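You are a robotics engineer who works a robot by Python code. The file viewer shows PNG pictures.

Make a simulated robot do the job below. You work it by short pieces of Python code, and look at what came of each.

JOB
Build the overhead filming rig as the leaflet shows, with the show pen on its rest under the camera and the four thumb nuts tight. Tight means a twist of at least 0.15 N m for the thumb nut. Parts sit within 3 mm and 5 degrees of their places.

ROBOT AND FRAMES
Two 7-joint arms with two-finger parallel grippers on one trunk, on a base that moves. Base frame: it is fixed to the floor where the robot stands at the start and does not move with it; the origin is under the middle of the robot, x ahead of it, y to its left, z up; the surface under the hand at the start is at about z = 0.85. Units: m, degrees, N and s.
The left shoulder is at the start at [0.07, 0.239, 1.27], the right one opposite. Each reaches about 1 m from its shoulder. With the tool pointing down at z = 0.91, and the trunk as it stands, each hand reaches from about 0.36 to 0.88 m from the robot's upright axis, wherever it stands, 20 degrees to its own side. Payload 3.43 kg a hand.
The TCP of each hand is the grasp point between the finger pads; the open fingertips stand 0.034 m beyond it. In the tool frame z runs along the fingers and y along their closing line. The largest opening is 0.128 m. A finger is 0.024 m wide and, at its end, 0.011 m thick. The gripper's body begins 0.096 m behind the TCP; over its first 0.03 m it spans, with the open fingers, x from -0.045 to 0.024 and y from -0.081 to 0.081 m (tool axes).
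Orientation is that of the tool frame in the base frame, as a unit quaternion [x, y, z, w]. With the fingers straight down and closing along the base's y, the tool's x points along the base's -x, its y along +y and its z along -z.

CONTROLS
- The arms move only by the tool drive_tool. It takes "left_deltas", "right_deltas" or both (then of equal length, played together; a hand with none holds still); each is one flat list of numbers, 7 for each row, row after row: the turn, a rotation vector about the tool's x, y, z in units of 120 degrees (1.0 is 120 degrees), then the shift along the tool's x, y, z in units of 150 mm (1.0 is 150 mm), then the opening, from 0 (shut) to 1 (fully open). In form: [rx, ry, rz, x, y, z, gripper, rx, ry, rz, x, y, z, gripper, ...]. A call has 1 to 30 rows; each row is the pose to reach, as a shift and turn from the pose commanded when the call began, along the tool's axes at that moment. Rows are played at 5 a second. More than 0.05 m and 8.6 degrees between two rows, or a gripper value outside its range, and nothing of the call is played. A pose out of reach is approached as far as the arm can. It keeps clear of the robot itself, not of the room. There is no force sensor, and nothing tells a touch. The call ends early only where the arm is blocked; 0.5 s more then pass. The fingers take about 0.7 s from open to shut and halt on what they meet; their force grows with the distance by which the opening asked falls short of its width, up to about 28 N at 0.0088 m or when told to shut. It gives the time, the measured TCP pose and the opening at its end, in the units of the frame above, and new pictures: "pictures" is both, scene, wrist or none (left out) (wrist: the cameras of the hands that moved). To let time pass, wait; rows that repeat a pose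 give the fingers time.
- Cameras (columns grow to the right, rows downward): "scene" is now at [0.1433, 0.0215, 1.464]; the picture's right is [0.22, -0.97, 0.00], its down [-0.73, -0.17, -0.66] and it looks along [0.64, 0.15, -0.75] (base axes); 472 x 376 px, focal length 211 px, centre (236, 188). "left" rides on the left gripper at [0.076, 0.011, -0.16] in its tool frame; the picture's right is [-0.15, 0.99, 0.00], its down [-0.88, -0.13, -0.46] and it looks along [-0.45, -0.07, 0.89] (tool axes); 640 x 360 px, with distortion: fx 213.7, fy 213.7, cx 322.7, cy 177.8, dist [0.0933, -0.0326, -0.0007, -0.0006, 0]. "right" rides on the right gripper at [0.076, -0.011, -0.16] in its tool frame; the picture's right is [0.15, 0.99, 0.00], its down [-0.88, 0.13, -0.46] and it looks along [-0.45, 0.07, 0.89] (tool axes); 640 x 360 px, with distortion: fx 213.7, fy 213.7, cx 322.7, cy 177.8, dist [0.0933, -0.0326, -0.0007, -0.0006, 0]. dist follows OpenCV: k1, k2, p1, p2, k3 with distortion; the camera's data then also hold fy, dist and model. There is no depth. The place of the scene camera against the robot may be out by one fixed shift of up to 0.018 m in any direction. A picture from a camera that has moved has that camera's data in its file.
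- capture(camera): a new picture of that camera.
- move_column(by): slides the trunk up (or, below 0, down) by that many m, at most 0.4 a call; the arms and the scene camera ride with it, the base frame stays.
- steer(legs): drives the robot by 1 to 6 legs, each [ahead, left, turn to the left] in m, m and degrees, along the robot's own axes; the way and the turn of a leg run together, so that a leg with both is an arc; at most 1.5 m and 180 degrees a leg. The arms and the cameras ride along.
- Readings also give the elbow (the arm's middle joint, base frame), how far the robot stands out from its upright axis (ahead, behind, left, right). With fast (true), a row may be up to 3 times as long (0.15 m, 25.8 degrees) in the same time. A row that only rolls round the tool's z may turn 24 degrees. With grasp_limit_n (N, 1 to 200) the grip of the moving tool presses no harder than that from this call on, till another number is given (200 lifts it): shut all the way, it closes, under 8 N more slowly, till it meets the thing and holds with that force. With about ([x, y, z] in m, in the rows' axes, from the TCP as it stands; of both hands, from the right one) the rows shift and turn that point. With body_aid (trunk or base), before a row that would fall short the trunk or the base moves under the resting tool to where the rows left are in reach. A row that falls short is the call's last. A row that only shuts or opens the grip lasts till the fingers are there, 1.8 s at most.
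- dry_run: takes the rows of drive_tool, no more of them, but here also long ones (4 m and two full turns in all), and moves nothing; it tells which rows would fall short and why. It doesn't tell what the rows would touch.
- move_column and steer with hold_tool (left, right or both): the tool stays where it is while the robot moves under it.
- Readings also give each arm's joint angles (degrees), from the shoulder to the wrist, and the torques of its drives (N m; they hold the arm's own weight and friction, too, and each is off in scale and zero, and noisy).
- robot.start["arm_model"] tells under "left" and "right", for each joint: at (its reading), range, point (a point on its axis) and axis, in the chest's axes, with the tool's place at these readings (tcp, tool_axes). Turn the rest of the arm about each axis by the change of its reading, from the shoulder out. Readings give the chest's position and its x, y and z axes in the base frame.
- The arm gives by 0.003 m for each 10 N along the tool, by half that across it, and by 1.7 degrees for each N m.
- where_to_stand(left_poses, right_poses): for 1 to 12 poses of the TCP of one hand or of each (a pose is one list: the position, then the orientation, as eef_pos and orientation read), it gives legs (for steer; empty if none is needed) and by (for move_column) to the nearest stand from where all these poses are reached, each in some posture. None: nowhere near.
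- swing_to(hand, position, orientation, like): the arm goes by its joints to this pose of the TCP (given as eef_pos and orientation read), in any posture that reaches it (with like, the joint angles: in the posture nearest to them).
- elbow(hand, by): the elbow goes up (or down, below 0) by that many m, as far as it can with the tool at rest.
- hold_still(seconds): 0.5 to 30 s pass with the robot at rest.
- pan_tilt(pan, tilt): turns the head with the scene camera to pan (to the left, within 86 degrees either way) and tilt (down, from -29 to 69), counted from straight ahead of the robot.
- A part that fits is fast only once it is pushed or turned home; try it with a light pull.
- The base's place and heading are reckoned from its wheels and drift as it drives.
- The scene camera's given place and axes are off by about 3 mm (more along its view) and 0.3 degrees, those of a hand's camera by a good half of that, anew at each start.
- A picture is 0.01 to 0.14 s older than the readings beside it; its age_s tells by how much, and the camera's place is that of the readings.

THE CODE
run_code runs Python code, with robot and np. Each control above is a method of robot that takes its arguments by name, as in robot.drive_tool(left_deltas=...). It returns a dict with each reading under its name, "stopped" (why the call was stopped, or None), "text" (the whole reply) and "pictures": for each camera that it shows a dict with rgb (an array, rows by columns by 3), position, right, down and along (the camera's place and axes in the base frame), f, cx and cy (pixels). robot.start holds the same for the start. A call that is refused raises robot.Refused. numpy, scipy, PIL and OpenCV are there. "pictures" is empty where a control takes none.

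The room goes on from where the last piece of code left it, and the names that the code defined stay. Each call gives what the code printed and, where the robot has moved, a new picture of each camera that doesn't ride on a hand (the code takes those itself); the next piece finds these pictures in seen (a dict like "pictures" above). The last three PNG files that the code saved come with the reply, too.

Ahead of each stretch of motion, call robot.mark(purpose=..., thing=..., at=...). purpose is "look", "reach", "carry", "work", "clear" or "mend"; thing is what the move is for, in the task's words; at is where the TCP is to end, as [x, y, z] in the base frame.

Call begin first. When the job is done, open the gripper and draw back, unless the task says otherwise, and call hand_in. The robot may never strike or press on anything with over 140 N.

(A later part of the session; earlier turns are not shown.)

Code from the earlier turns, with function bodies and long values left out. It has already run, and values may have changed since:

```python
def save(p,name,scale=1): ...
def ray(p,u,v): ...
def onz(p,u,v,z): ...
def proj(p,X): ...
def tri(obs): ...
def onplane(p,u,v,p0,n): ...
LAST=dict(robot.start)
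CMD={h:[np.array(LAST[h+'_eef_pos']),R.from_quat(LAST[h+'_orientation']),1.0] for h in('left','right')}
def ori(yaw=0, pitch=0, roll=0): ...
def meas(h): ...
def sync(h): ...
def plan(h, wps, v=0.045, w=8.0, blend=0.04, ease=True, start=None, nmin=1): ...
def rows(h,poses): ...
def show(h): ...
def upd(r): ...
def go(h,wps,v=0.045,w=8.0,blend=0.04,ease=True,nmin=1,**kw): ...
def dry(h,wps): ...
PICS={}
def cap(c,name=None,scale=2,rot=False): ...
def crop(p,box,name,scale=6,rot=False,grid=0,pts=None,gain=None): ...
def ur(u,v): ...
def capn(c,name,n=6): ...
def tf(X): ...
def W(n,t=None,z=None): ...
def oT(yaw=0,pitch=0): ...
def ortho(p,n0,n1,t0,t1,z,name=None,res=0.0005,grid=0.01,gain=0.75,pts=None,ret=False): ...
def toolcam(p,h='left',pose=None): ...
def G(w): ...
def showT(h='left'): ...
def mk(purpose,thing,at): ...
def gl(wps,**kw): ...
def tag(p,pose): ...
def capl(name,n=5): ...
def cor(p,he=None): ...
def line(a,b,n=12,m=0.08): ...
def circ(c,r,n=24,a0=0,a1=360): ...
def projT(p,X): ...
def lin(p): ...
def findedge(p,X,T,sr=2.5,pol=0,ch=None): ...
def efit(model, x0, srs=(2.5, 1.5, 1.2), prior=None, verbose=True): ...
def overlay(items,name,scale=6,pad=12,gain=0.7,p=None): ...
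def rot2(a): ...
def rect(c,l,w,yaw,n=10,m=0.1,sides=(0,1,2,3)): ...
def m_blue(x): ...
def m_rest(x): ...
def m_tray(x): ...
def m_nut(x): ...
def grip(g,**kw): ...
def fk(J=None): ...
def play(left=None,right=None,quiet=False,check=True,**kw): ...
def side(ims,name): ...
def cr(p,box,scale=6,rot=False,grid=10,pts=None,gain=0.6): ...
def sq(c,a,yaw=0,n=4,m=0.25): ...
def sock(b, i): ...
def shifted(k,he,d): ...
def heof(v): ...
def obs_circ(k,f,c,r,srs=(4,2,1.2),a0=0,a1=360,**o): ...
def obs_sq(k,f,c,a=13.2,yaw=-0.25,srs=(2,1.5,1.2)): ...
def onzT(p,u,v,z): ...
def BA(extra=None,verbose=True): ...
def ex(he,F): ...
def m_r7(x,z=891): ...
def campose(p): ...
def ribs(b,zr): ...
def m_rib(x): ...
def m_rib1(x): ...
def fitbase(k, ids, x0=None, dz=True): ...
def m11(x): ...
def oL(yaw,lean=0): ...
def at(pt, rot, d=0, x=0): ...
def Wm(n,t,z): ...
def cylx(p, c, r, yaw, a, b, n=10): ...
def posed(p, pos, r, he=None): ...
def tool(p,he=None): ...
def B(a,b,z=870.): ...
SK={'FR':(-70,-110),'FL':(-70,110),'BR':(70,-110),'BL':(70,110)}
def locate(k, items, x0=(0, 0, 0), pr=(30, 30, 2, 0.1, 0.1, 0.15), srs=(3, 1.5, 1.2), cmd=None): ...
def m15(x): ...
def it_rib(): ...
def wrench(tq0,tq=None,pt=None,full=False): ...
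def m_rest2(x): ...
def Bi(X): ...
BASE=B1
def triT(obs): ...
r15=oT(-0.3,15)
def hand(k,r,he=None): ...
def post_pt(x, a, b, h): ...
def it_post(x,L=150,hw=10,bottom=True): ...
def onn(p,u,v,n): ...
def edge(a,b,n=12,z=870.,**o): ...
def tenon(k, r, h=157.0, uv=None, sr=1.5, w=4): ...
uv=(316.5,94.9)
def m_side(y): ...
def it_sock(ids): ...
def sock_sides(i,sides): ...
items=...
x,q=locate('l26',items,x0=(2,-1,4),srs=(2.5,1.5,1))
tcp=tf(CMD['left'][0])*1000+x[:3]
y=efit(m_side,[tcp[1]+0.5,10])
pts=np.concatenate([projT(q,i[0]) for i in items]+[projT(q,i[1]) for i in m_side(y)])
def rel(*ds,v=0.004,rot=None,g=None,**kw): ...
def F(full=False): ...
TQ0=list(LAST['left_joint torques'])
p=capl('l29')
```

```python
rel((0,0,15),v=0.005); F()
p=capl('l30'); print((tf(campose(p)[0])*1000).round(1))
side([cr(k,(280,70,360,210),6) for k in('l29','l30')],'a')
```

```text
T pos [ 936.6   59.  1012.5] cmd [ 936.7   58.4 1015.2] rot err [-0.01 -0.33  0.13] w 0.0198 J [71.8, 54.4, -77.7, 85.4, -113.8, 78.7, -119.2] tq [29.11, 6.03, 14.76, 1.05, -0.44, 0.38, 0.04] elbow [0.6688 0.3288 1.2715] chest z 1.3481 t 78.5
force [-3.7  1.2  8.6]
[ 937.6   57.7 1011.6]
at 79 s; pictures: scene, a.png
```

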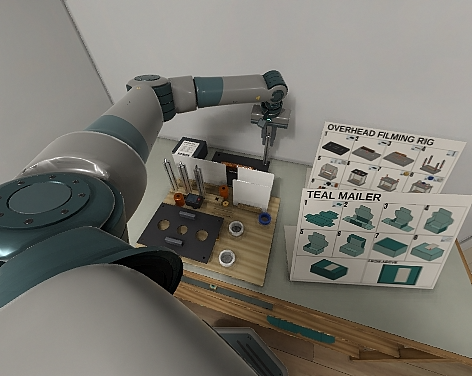

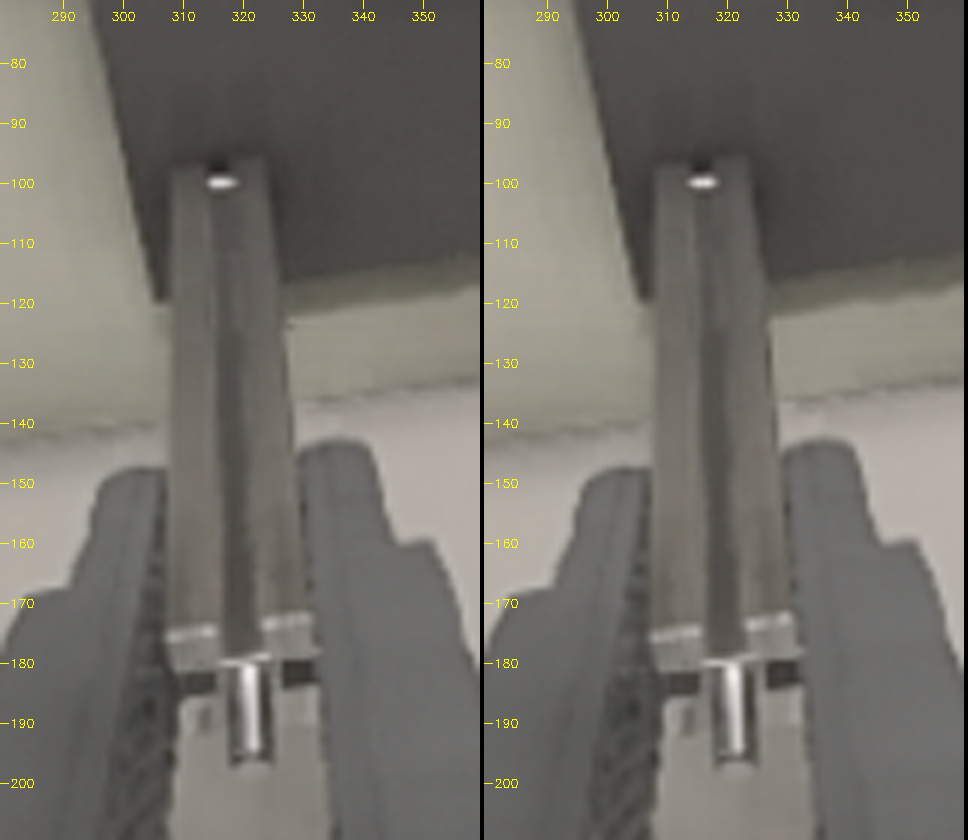

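```python
def release(w,up,thing,dz=-5):
    p0=CMD['left'][0]+Wm(0,0,dz); r0=CMD['left'][1]
    mk('clear',thing,p0+Wm(0,0,up))
    play(left=[(p0,r0,CMD['left'][2]),(p0,r0,G(w)),(p0,r0,G(w)),(p0,r0,G(w))],quiet=True)
    return p0+Wm(0,0,up)
def pick_post(P,r,name,via=()):
    P=np.array(P,float); mk('reach','post',at(P,r,15))
    gl(list(via)+[(at(P+[0,0,85],r,15),r),(at(P+[0,0,30],r,15),r),(at(P,r,15),r)],blend=0.03)
    grip(0); return capl(name)
up=release(0.04,85,'post')
PB=np.array([694.9,256.8,1002.])
pick_post(PB,r15,'l31',via=[(up,r15)])
mk('carry','post',at(B(70,110,997),r15,15))
gl([(at(PB+[0,0,30],r15,15),r15),(at([700,258,1185],r15,15),r15),(at(B(55,110,1185),r15,15),r15),(at(B(69.3,111.5,1100),r15,15),r15),(at(B(69.3,111.5,1018),r15,15),r15)],blend=0.04)
p=capl('l32'); print((tf(campose(p)[0])*1000).round(1))
side([cr(k,(290,70,350,210),6) for k in('l24','l31','l32')]+[cr(p,(290,70,345,130),10)],'a')
side([cr(p,(0,0,640,360),2,grid=20)],'b')
```

```text
T pos [ 690.3  256.  1019.2] cmd [ 691.   256.8 1016.5] rot err [-0.01 -0.22  0.13] w 0.0397 J [59.6, 94.5, -81.5, 133.5, -119.3, 68.1, -104.6] tq [6.42, 10.77, 10.29, -0.07, -0.58, 0.08, 0.02] elbow [0.4894 0.5483 1.3555] chest z 1.3485 t 82.8
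T pos [ 690.5  255.9 1018.9] cmd [ 691.   256.8 1016.5] rot err [ 0.1  -0.21  0.15] w 0.0195 J [59.6, 94.4, -81.4, 133.4, -119.3, 68.3, -104.7] tq [7.53, 10.51, 10.66, 0.28, -0.5, 0.08, 0.02] elbow [0.4893 0.5479 1.356 ] chest z 1.3485 t 83.4
T pos [ 936.8  277.3 1034. ] cmd [ 938.   277.6 1032.5] rot err [-0.01 -0.22  0.13] w 0.0195 J [65.5, 75.3, -71.6, 85.9, -105.7, 72.3, -139.2] tq [17.33, 11.15, 12.89, -0.02, -0.46, 0.07, 0.05] elbow [0.5897 0.4622 1.3025] chest z 1.3505 t 87.5
[ 937.3  277.1 1033.1]
at 88 s; pictures: scene, a.png, b.png
```

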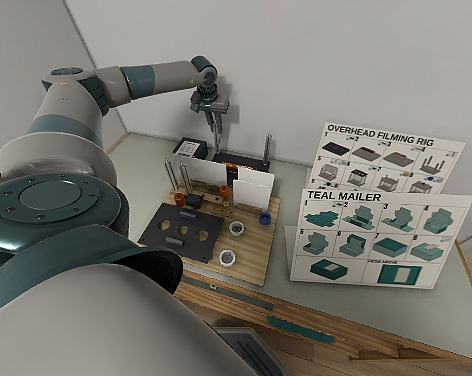

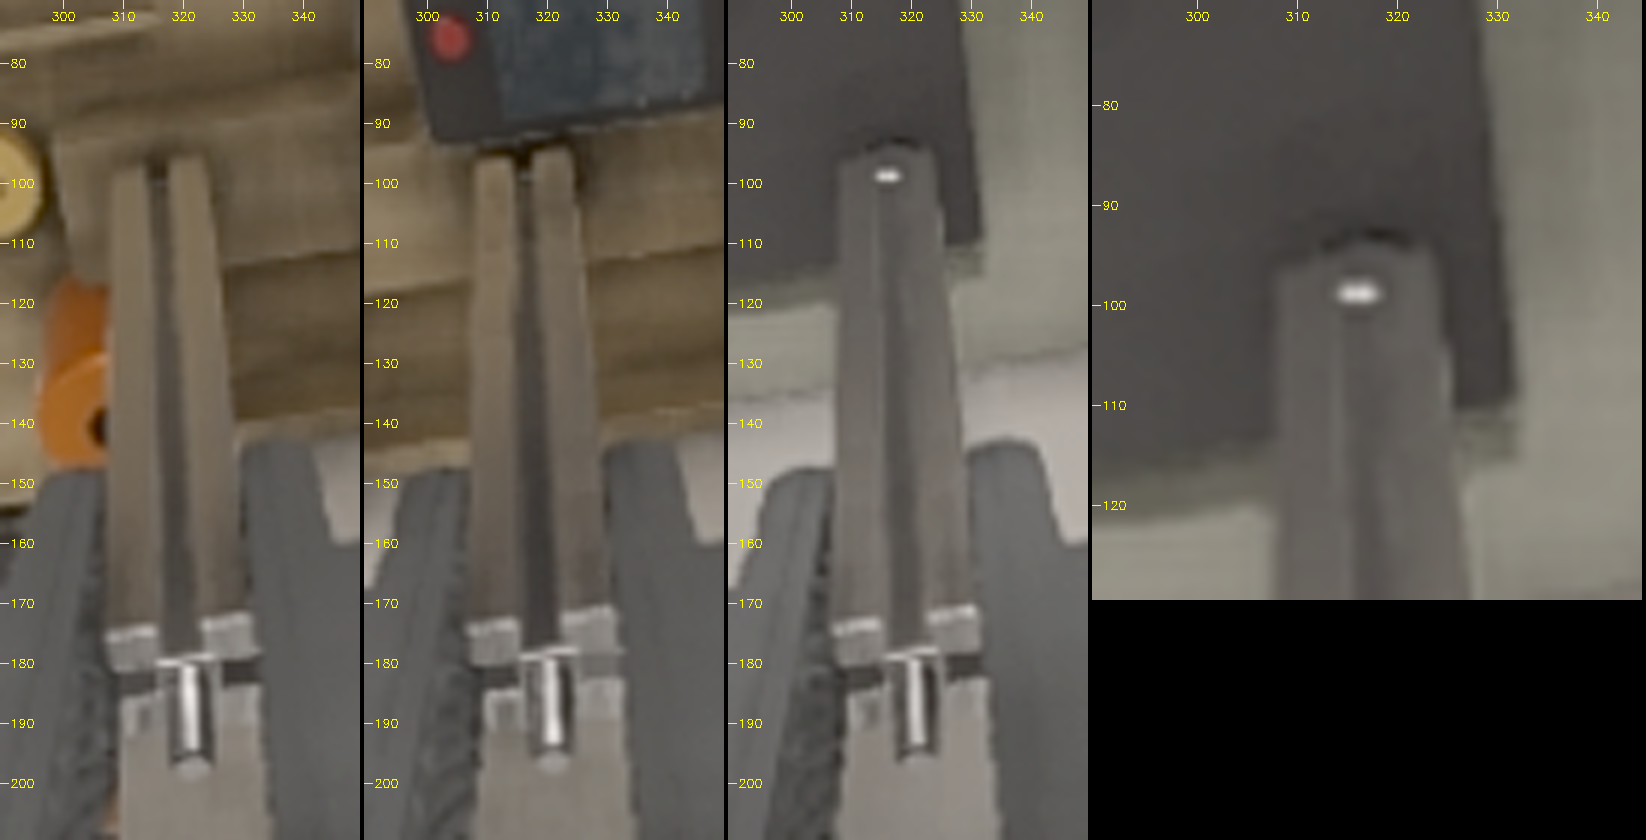

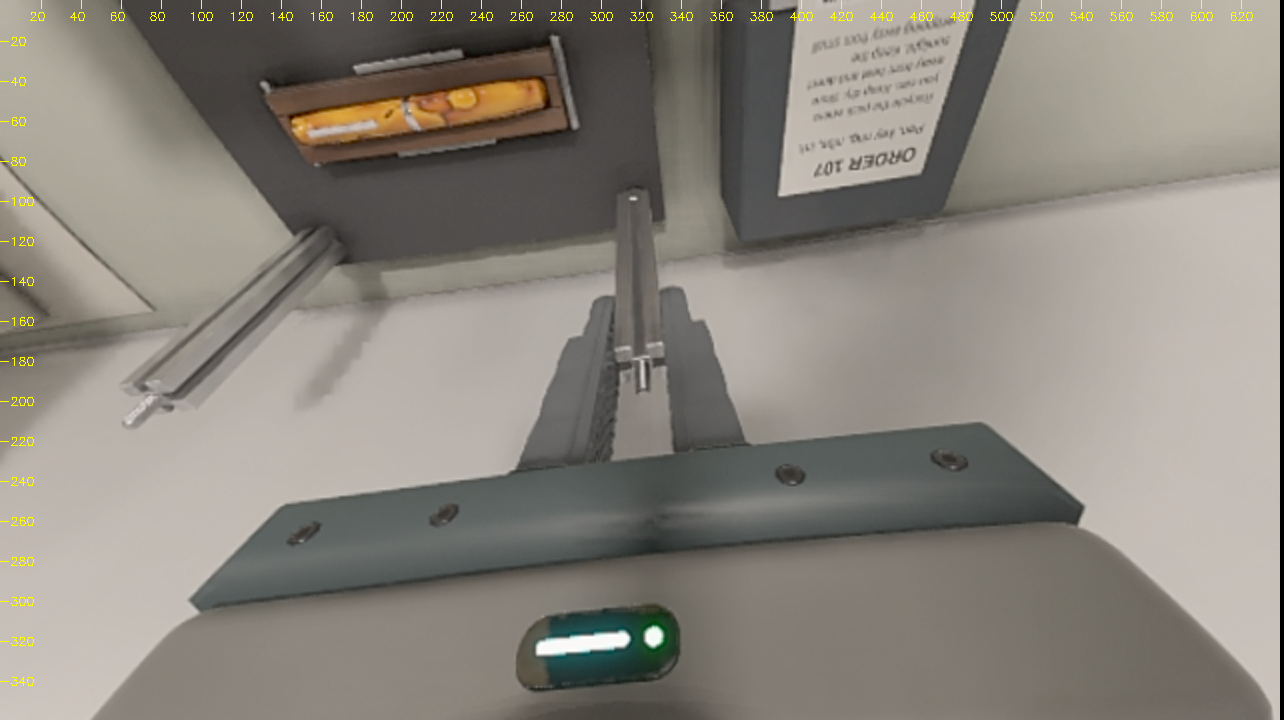

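```python
def ribloop(c,l,w,sides,n=6,m=0.15): return [(*e,dict(pol=-1)) for e in rect(B(*c,874.3),l,w,BASE[2],n,m,sides=sides)]
# check the rib model on a picture that is located by three sockets
x,q=locate('l22',it_sock(['FR','BR','BL']),x0=(0,-1,1))
rb=efit(lambda y:[(q,*i) for i in ribloop((y[0],y[1]),43.9,3.3,(0,1,2,3))],[0,-81.1],srs=(1.5,1))
rb=efit(lambda y:[(q,*i) for i in ribloop((y[0],y[1]),y[2],y[3],(0,1,2,3))],[-21.3,0,3.3,60],srs=(1.5,1))
rb=efit(lambda y:[(q,*i) for i in ribloop((y[0],y[1]),3.3,y[2],(0,1,3))],[21.3,0,60],srs=(1.5,1))
items=ribloop((0,81.1),43.9,3.3,(0,1,2))+ribloop((-21.3,0),3.3,60,(1,2,3))+ribloop((21.3,0),3.3,60,(0,))+edge((0,130),(80,130),10,pol=1)+edge((-20,-130),(40,-130),10,pol=0)
x,q=locate('l32',items,x0=(-.5,-.5,1),srs=(2.5,1.5,1))
tcp=tf(CMD['left'][0])*1000+x[:3]
def post_off(k,q,tcp,i,r,h=141.8,v0=None):
    # shoulder's front edge and sides -> centre of the post's foot
    def m(y):
        P=lambda b,hh:np.array([y[0]-10,y[1]+b,tcp[2]-hh])
        return [(q,*line(P(s*9.7,h-22),P(s*9.7,h-3),8),{}) for s in(1,-1)]+[(q,*line(P(s*6.8,h),P(s*9.2,h),4),{}) for s in(1,-1)]
    y=efit(m,v0 or [tcp[0]+3.5,tcp[1]],srs=(2,1.2)); print('foot offset',(y-B(*SK[i])[:2]).round(2),'in hand',(y-tcp[:2]).round(2)); return y,m(y)
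y,m=post_off('l32',q,tcp,'BL',r15)
pts=np.concatenate([projT(q,i[0]) for i in items+it_sock(['BL'])]+[projT(q,i[1]) for i in m])
side([cr(q,(290,70,345,130),14,pts=pts),cr(q,(100,10,340,100),4,pts=pts)],'a')
qq=hand('l24',r15); post_off('l24',qq,np.zeros(3),'BL',r15); qq=hand('l31',r15); post_off('l31',qq,np.zeros(3),'BL',r15,h=142.5)
```

```text
fit [ 0.25 -0.6   1.09 -0.05 -0.05 -0.1 ] sd [0.08 0.05 0.05 0.02 0.03 0.01] med res 0.04 n=66
true TCP [ 860.25  164.4  1001.09]
fit [  0.13 -81.25] sd [0.1  0.07] med res 0.14 n=24
fit [-21.81   0.31   2.84  60.64] sd [0.04 0.03 0.08 0.05] med res 0.04 n=20
fit [21.94  0.08 60.46] sd [0.06 0.04 0.08] med res 0.06 n=18
fit [-0.31 -1.68  2.67  0.25  0.06 -0.15] sd [0.3  0.22 0.55 0.1  0.1  0.06] med res 0.11 n=58
true TCP [ 937.7   275.89 1035.16]
fit [940.18 276.38] sd [0.15 0.1 ] med res 0.15 n=24
foot offset [-2.39  0.35] in hand [2.48 0.5 ]
fit [ 4.61 -0.43] sd [0.2  0.12] med res 0.17 n=24
foot offset [-937.96 -276.47] in hand [ 4.61 -0.43]
fit [2.88 0.1 ] sd [0.19 0.23] med res 0.24 n=24
foot offset [-939.69 -275.94] in hand [2.88 0.1 ]
at 88 s; pictures: a.png
```

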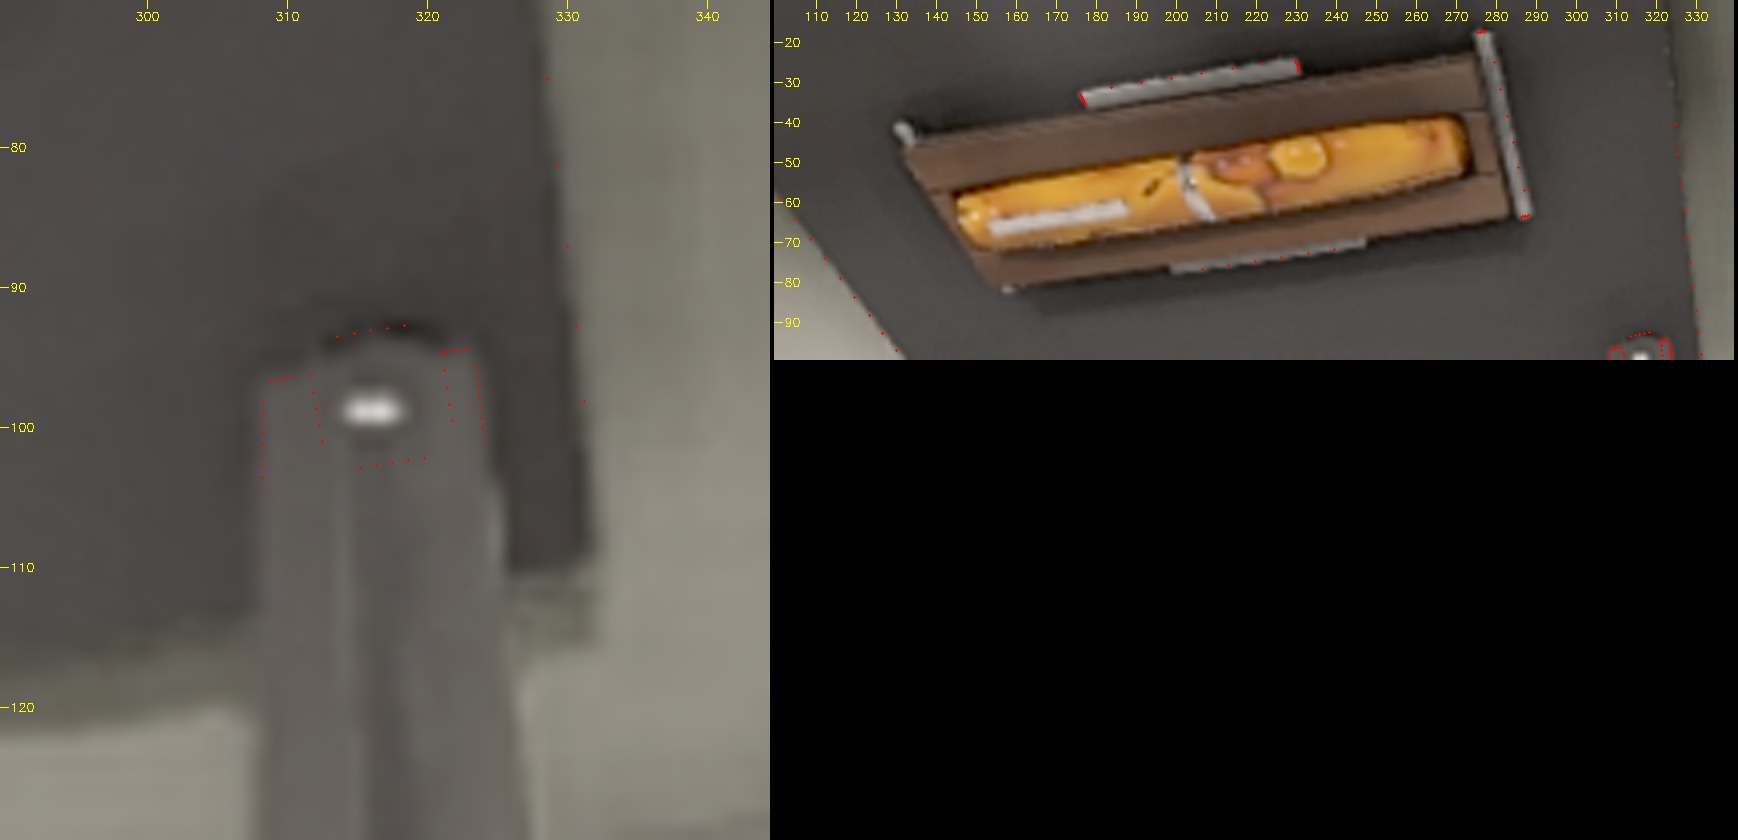

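```python
def seat_post(dn,dt,gap,name):
    global TQ0
    TQ0=list(LAST['left_joint torques'])
    mk('work','post',CMD['left'][0]+Wm(dn,dt,-gap-15))
    rel((dn,dt,-gap/2),(dn,dt,-gap-6),v=0.004); f=F()
    if f[2]<-6: capl(name+'a'); print('blocked at the mouth'); return False
    rel((0,0,-9-10),v=0.004); f=F(); p=capl(name+'b'); z1=tf(campose(p)[0])[2]*1000; print('pressed z',z1)
    rel((0,0,15),v=0.005); f=F(); p=capl(name+'c'); z2=tf(campose(p)[0])[2]*1000; print('pulled z',z2)
    return f[2]>4 and z2-z1<2
print(seat_post(1.6,-0.3,7.4,'pB'))
side([cr(k,(280,70,360,210),6) for k in('pBa','pBb','pBc') if k in PICS],'a')
```

```text
T pos [ 939.6  275.9 1021.2] cmd [ 939.6  277.3 1019.1] rot err [ 0.21 -0.2   0.16] w 0.0195 J [64.5, 74.5, -72.0, 84.8, -106.2, 71.1, -139.2] tq [17.06, 9.77, 12.32, -0.64, -0.35, -0.19, 0.08] elbow [0.5941 0.4596 1.2976] chest z 1.3505 t 89.1
force [ 1.7 -0.9 -2.7]
T pos [ 940.4  276.6 1017.8] cmd [ 939.6  277.3 1000.1] rot err [ 0.15 -0.89  0.15] w 0.0195 J [63.6, 74.3, -72.0, 84.4, -106.7, 69.6, -139.1] tq [3.68, 1.49, 2.11, 1.18, 2.0, 0.59, -0.06] elbow [0.5905 0.4593 1.2947] chest z 1.35 t 90.7
force [ -0.8  -6.3 -28.2]
pressed z 1017.8904290267519
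T pos [ 940.6  276.7 1017.8] cmd [ 939.6  277.3 1015.1] rot err [ 0.25 -0.89  0.28] w 0.0195 J [63.8, 74.7, -71.9, 85.4, -106.9, 70.0, -138.4] tq [17.01, 8.58, 12.91, 1.38, 0.47, -0.04, 0.02] elbow [0.5918 0.4611 1.2954] chest z 1.3483 t 92.0
force [-2.2 -3.4 -0.4]
pulled z 1017.0055603636885
False
at 92 s; pictures: scene, a.png
```

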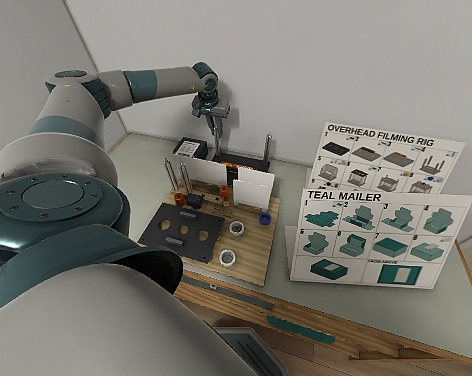

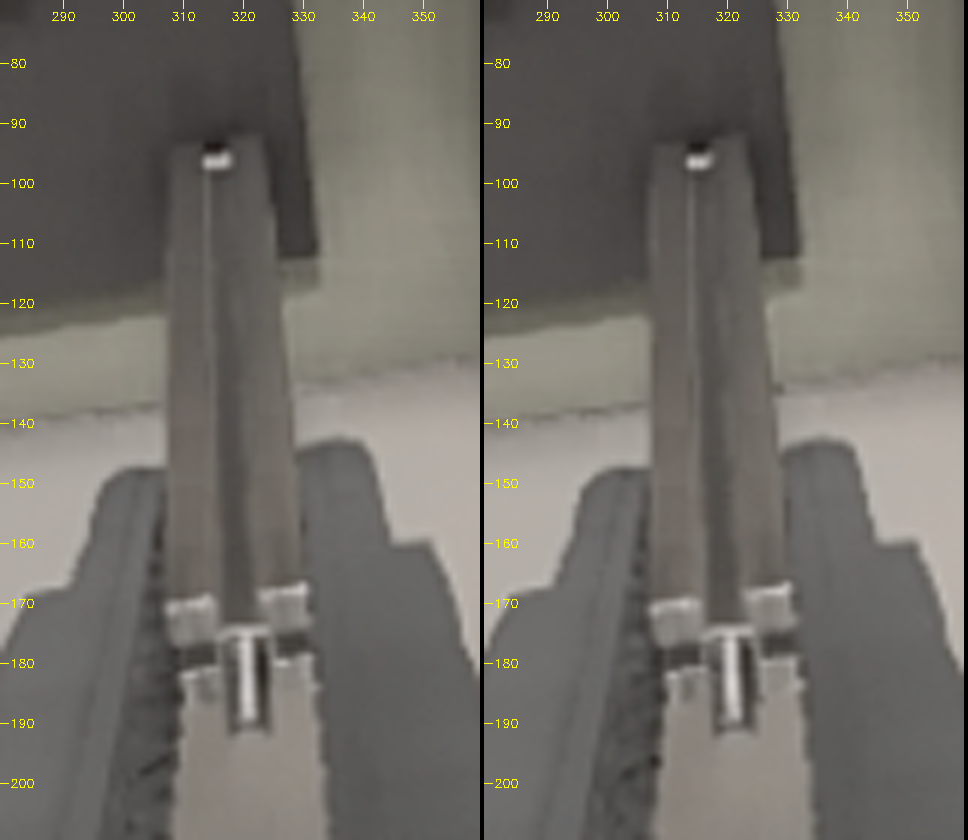

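```python
p=cor('pBc')
print('top',onn(p,319.8,168.7,B(60,110)[0]),'foot',onzT(p,315.3,92.5,870),B(60,110))
p=cor('l30'); print('A top',onn(p,320,173.0,B(60,-110)[0]),'foot',onzT(p,315.8,96.7,870),B(60,-110))
rel((0,0,5),v=0.004); F(); p=capl('pBd'); print((tf(campose(p)[0])*1000).round(1))
side([cr(k,(280,70,360,210),6) for k in('l32','pBc','pBd')],'a')
```

```text
top [ 932.5711  277.2031 1020.9437] foot [932.8379 276.4906 870.    ] [932.5711 276.1303 870.    ]
A top [ 930.5498   58.3478 1020.7231] foot [932.4285  57.2806 870.    ] [930.5498  56.1396 870.    ]
T pos [ 940.7  276.8 1017.8] cmd [ 939.6  277.3 1020.1] rot err [ 0.11 -0.55  0.26] w 0.0195 J [63.9, 74.7, -71.8, 85.3, -106.7, 70.4, -138.6] tq [23.15, 10.77, 17.39, 0.09, -0.26, -0.66, -0.11] elbow [0.5918 0.4611 1.2954] chest z 1.3502 t 93.0
force [-0.  -2.3  9.5]
[ 939.7  276.6 1016.8]
at 93 s; pictures: scene, a.png
```

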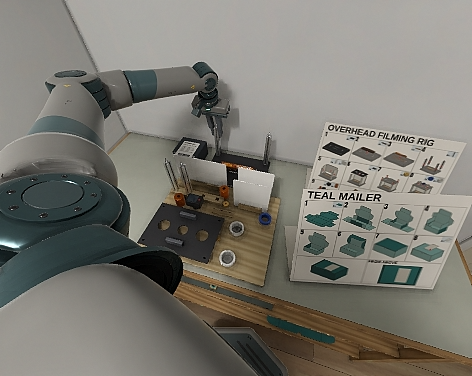

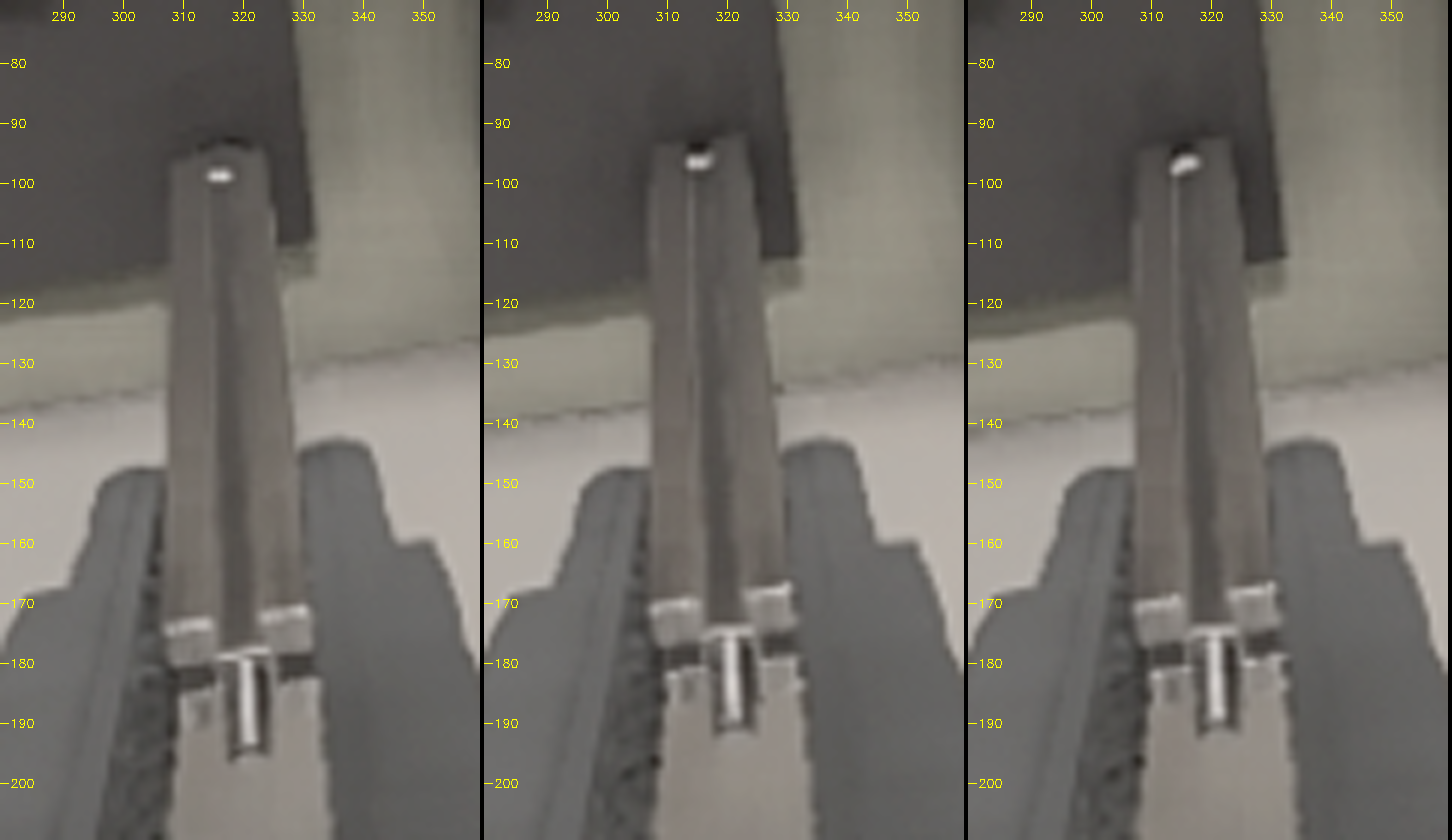

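```python
r3_=oT(-0.3,3)
up=release(0.04,80,'post',dz=-5)
PC=np.array([695.3,314.8,1002.])
pick_post(PC,r3_,'l33',via=[(up,r15)])
mk('carry','post',at(B(-70,-110,997),r3_,15))
gl([(at(PC+[0,0,30],r3_,15),r3_),(at([700,305,1185],r3_,15),r3_),(at(B(-75,-95,1185),r3_,15),r3_),(at(B(-70,-109,1100),r3_,15),r3_),(at(B(-70,-109,1025),r3_,15),r3_)],blend=0.035)
p=capl('l34'); print((tf(campose(p)[0])*1000).round(1))
side([cr(k,(290,70,350,210),6) for k in('l33','l34')]+[cr(p,(290,90,345,150),10)],'a')
side([cr(p,(0,0,640,360),2,grid=20)],'b')
```

```text
T pos [ 694.   315.5 1019.4] cmd [ 694.5  314.8 1017. ] rot err [-0.22 -0.12 -0.02] w 0.0395 J [60.5, 97.9, -80.3, 122.2, -100.1, 69.5, -124.6] tq [5.77, 11.48, 10.81, -0.8, -0.38, 0.13, 0.02] elbow [0.4706 0.5556 1.3694] chest z 1.3496 t 97.1
T pos [ 694.4  315.4 1019.1] cmd [ 694.5  314.8 1017. ] rot err [-0.11 -0.11 -0.02] w 0.0196 J [60.5, 97.8, -80.3, 122.1, -100.0, 69.6, -124.6] tq [5.96, 11.02, 11.48, -0.56, -0.31, 0.2, 0.03] elbow [0.4704 0.5572 1.3662] chest z 1.3496 t 97.7
T pos [ 797.    57.3 1042.9] cmd [ 799.8   58.3 1040. ] rot err [-0.11 -0.11 -0.02] w 0.0196 J [69.8, 60.1, -72.8, 105.9, -102.7, 91.1, -107.4] tq [20.99, 6.99, 12.38, 0.35, -0.4, 0.16, 0.0] elbow [0.6534 0.3708 1.2741] chest z 1.3469 t 101.4
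[ 797.6   56.1 1042.9]
at 101 s; pictures: scene, a.png, b.png
```

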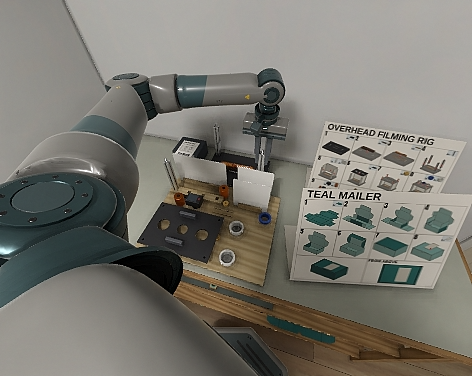

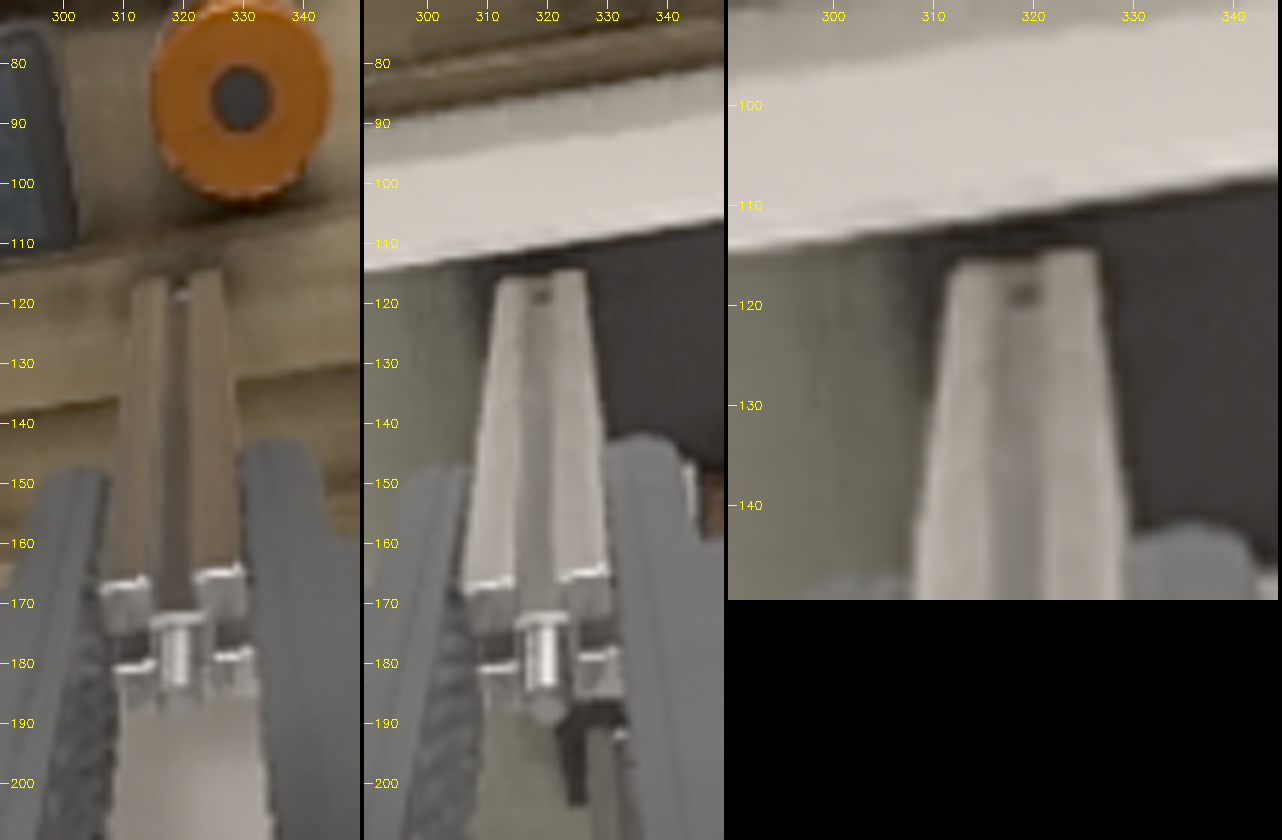

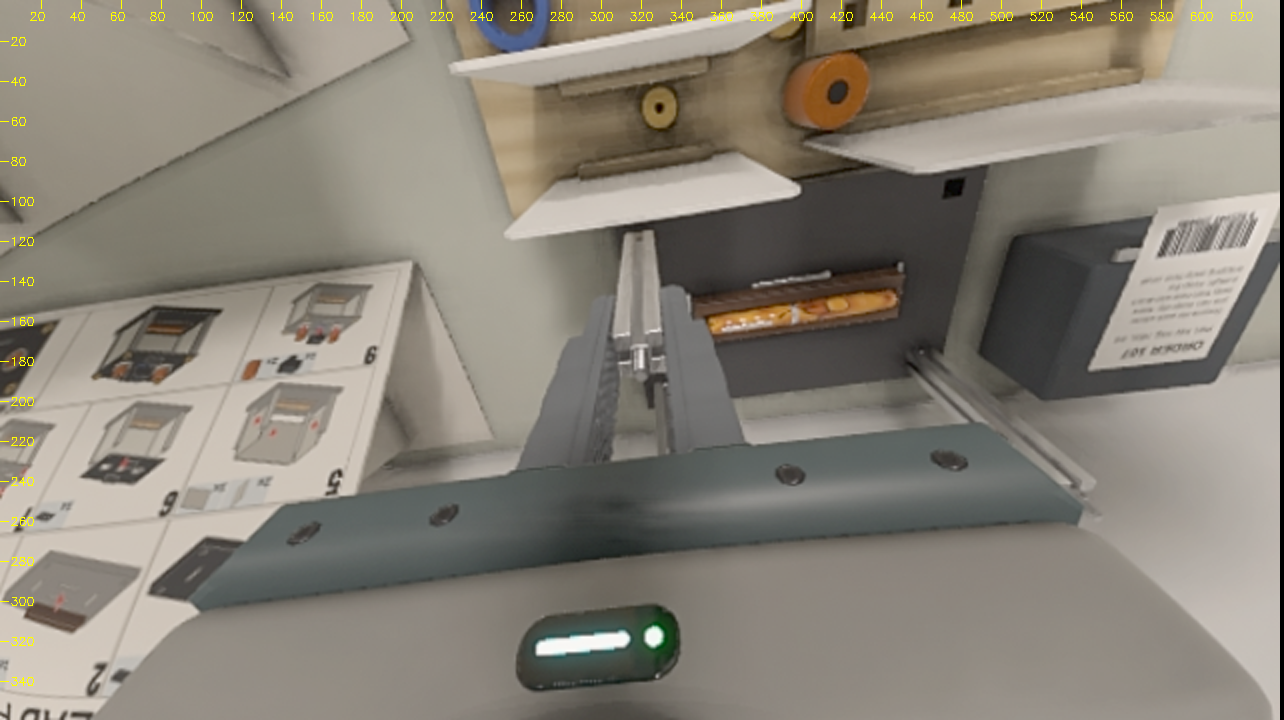

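```python
items=it_sock(['FL'])+edge((50,130),(-60,130),12,pol=1)+edge((90,-60),(90,80),14,pol=1)+edge((66,-130),(86,-130),5,pol=1)+ribloop((-21.8,0),3,60.5,(1,3),n=3)+[(*line(B(-23.3,25,871),B(-23.3,-25,871),8),dict(pol=-1))]+edge((64,-120),(63.9,-120),1)[:0]
x,q=locate('l34',items,x0=(-2,-2,3),srs=(2.5,1.5,1))
tcp=tf(CMD['left'][0])*1000+x[:3]
y,m=post_off('l34',q,tcp,'FR',r3_,h=143.5,v0=[tcp[0]+0.5,tcp[1]])
efit(lambda y:[(q,*circ([y[0],y[1],870.3],y[2],28),{})],[718,82,11])
print('BR post side',efit(lambda y:[(q,*line(B(60,y[0],880),B(60,y[0],930),8),{})],[-120],srs=(2,1.2)))
pts=np.concatenate([projT(q,i[0]) for i in items+it_sock(['FR'])]+[projT(q,i[1]) for i in m])
side([cr(q,(300,80,500,215),8,pts=pts)],'a')
```

```text
fit [-4.55 -1.7   1.94  0.16 -0.4  -0.4 ] sd [0.86 0.81 0.66 0.17 0.2  0.12] med res 0.15 n=71
true TCP [ 795.23   56.64 1041.92]
fit [796.24  56.67] sd [0.05 0.04] med res 0.07 n=24
foot offset [-4.31 -0.66] in hand [1.01 0.03]
fit [718.82  81.96  10.66] sd [0.04 0.04 0.03] med res 0.07 n=28
fit [-120.39] sd [0.18] med res 0.15 n=8
BR post side [-120.3856]
at 101 s; pictures: a.png
```

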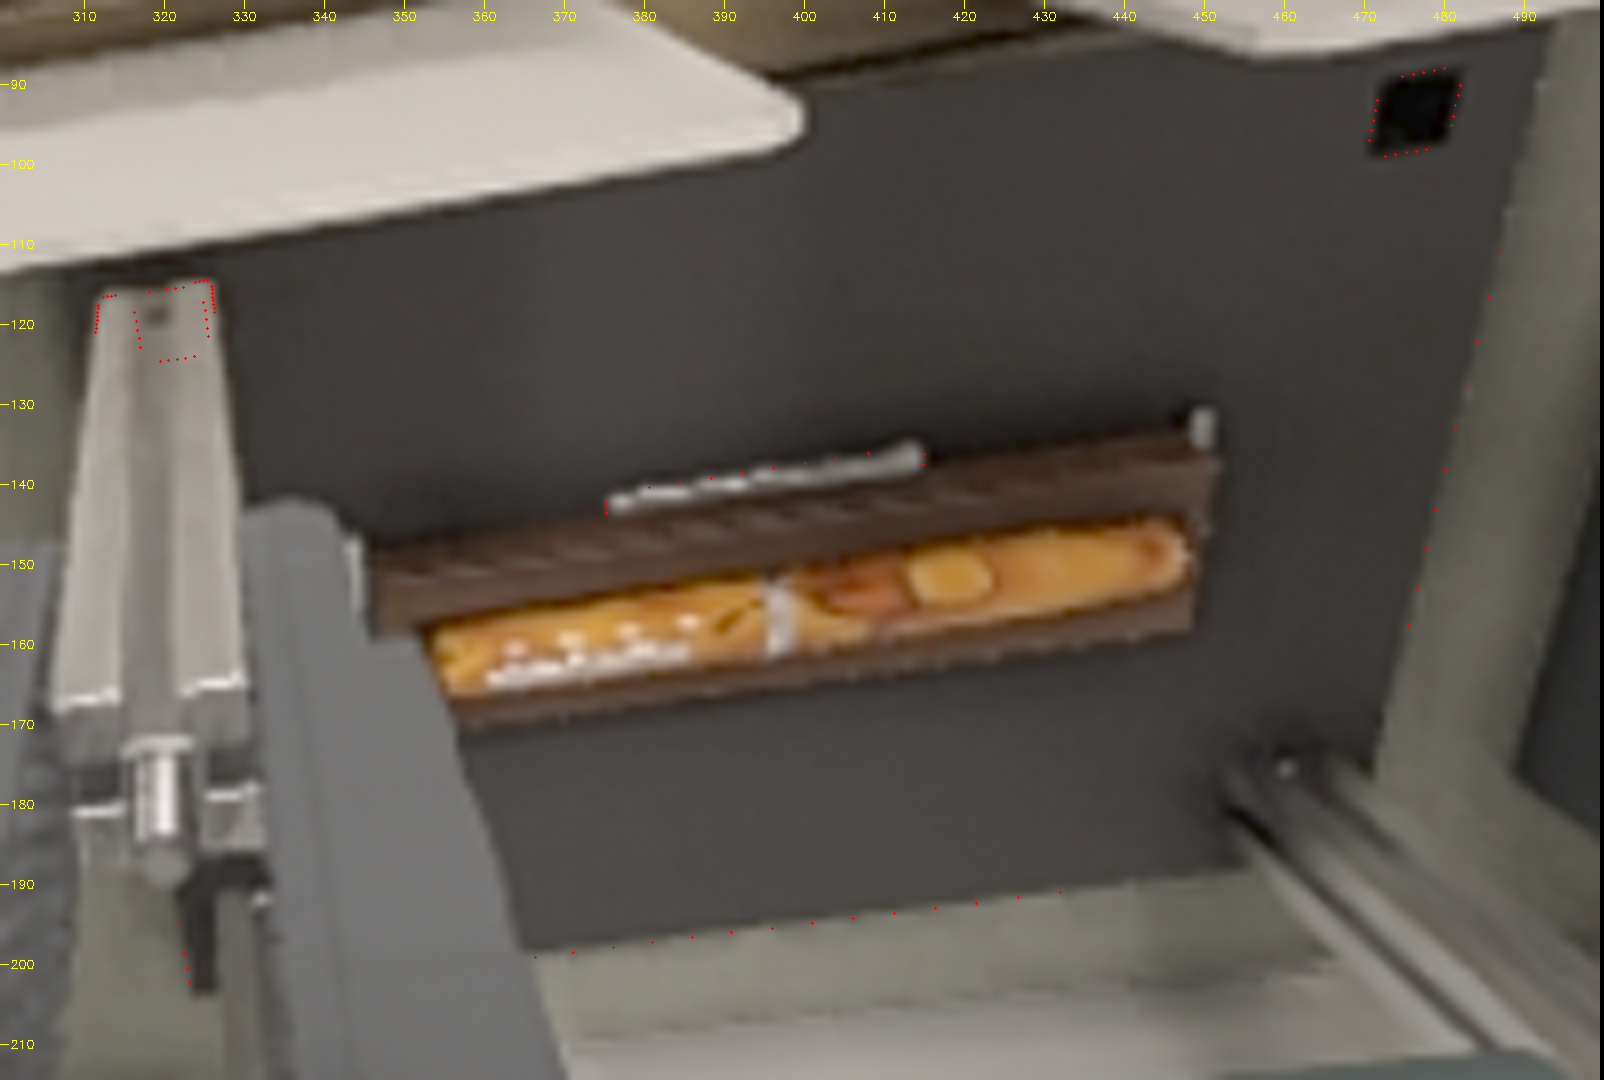

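```python
def seat_post(dn,dt,gap,name):
    global TQ0
    TQ0=list(LAST['left_joint torques'])
    mk('work','post',CMD['left'][0]+Wm(dn,dt,-gap-15))
    rel((dn,dt,-gap/2),(dn,dt,-gap-5),v=0.005); f=F(); capl(name+'a')
    if f[2]<-6: print('blocked at the mouth'); return False
    rel((0,0,-10-9),v=0.005); f=F(); p=capl(name+'b'); z1=tf(campose(p)[0])[2]*1000; print('pressed z',z1)
    up=(z1-tf(CMD['left'][0])[2]*1000)+2.5
    rel((0,0,up),v=0.006); f=F(); p=capl(name+'c'); z2=tf(campose(p)[0])[2]*1000; print('pulled z',z2)
    return f[2]>4 and z2-z1<2
print(seat_post(3.9,0.6,13.5,'pC'))
side([cr(k,(290,90,350,200),7) for k in('l34','pCa','pCb','pCc') if k in PICS],'a')
```

```text
T pos [ 801.9   59.1 1024.9] cmd [ 803.7   58.9 1021.5] rot err [-0.12  0.12 -0.14] w 0.0196 J [68.4, 59.6, -73.4, 104.1, -103.8, 89.5, -108.5] tq [22.05, 6.58, 13.53, 0.09, -0.96, -0.32, 0.04] elbow [0.6503 0.3708 1.2648] chest z 1.3469 t 103.3
force [ 2.7 -1.4  0.8]
T pos [ 801.3   57.6 1014.9] cmd [ 803.7   58.9 1002.5] rot err [ 0.03 -0.44 -0.02] w 0.0196 J [67.3, 59.3, -73.7, 103.6, -105.1, 88.2, -108.5] tq [14.13, 2.49, 7.8, -1.47, -0.87, -1.59, -0.03] elbow [0.6529 0.3693 1.2601] chest z 1.3457 t 104.8
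force [  5.5  -6.7 -18.8]
pressed z 1013.5367746824089
T pos [ 801.4   57.7 1014.9] cmd [ 803.7   58.9 1016. ] rot err [ 0.02 -0.33 -0.02] w 0.0196 J [67.3, 59.7, -73.7, 104.4, -105.0, 88.3, -108.1] tq [26.54, 7.25, 16.31, -0.45, -0.91, -0.32, -0.14] elbow [0.6505 0.3695 1.2608] chest z 1.3468 t 105.9
force [ 2.8 -1.1  8.4]
pulled z 1013.510048017991
True
at 106 s; pictures: scene, a.png
```

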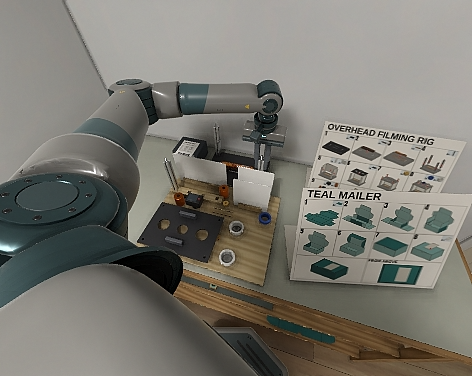

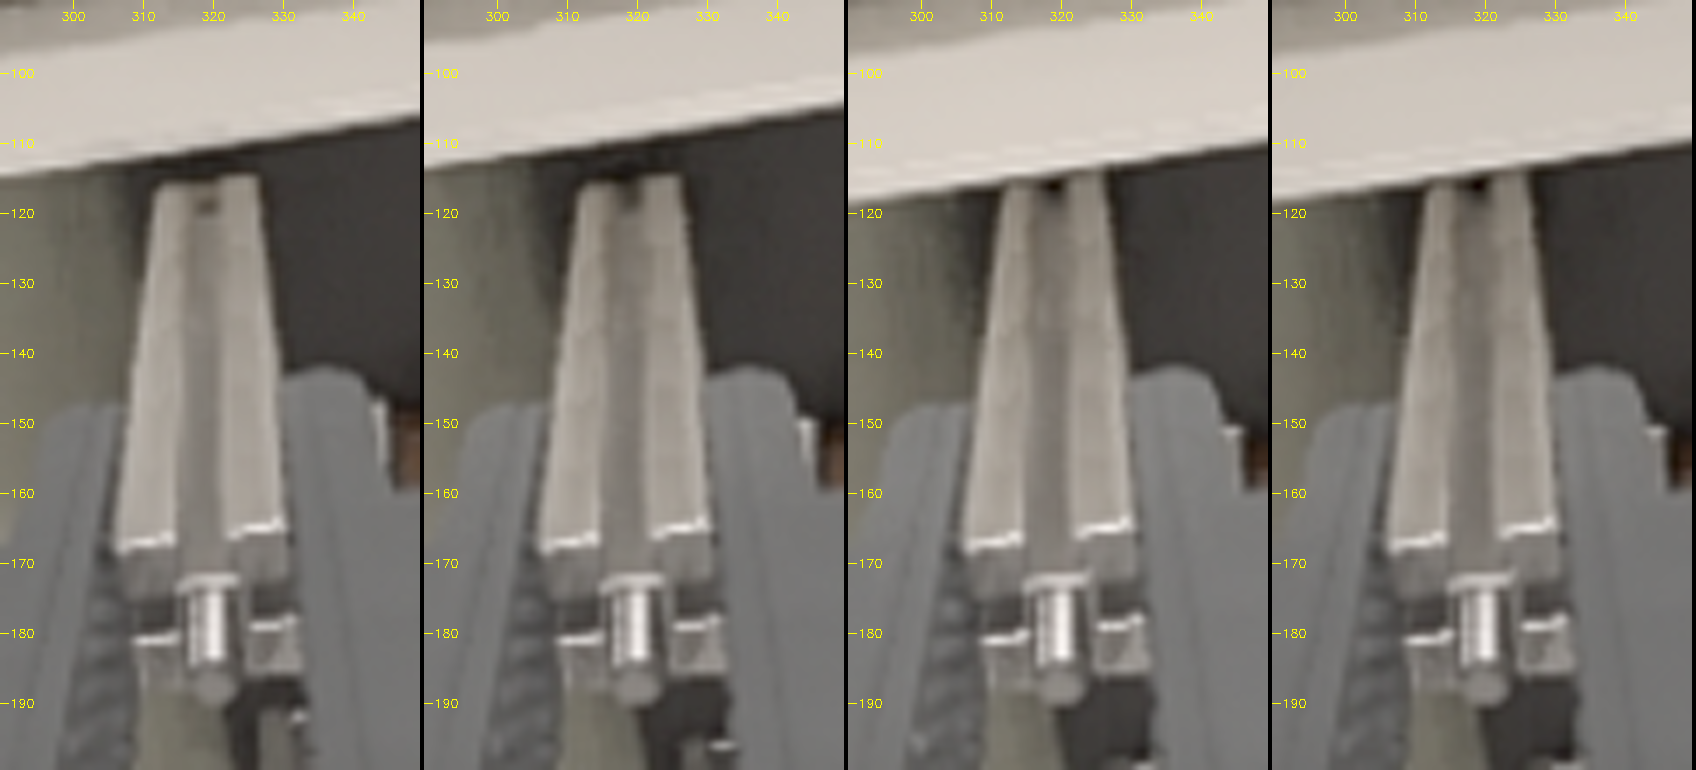

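```python
r0_=oT(-0.3,0)
p=cor('l33'); 
up=release(0.04,80,'post',dz=-5)
PD=np.array([695.3,372.0,1002.])
pick_post(PD,r0_,'l35',via=[(up,r3_)])
mk('carry','post',at(B(-70,110,997),r0_,15))
gl([(at(PD+[0,0,30],r0_,15),r0_),(at([698,368,1185],r0_,15),r0_),(at(B(-72,115,1185),r0_,15),r0_),(at(B(-68,110.5,1100),r0_,15),r0_),(at(B(-68,110.5,1025),r0_,15),r0_)],blend=0.03)
p=capl('l36'); print((tf(campose(p)[0])*1000).round(1))
side([cr(k,(290,90,350,210),6) for k in('l35','l36')]+[cr(p,(290,90,345,150),10)],'a')
side([cr(p,(0,0,640,360),2,grid=20)],'b')
```

```text
T pos [ 695.   370.2 1018.7] cmd [ 695.3  372.  1017. ] rot err [-0.09 -0.35 -0.25] w 0.0397 J [59.4, 101.9, -81.0, 116.1, -94.2, 68.0, -135.9] tq [5.24, 12.19, 11.56, -0.64, -0.36, 0.31, 0.03] elbow [0.4464 0.5656 1.3814] chest z 1.3484 t 111.6
T pos [ 695.   371.2 1017.1] cmd [ 695.3  372.  1017. ] rot err [ 0.25 -0.33 -0.13] w 0.0196 J [59.4, 101.7, -80.9, 116.1, -94.5, 68.5, -135.6] tq [4.78, 11.22, 11.85, -0.07, 0.11, -0.25, 0.07] elbow [0.4478 0.568  1.3821] chest z 1.3484 t 112.2
T pos [ 804.3  274.9 1040.4] cmd [ 804.6  277.8 1040. ] rot err [ 0.02 -0.23 -0.25] w 0.0196 J [59.3, 83.1, -66.8, 102.3, -95.3, 83.1, -132.6] tq [13.67, 12.35, 12.35, -0.92, -0.28, 0.16, -0.07] elbow [0.5486 0.5019 1.3195] chest z 1.3502 t 115.4
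[ 803.9  275.9 1040.5]
at 115 s; pictures: scene, a.png, b.png
```

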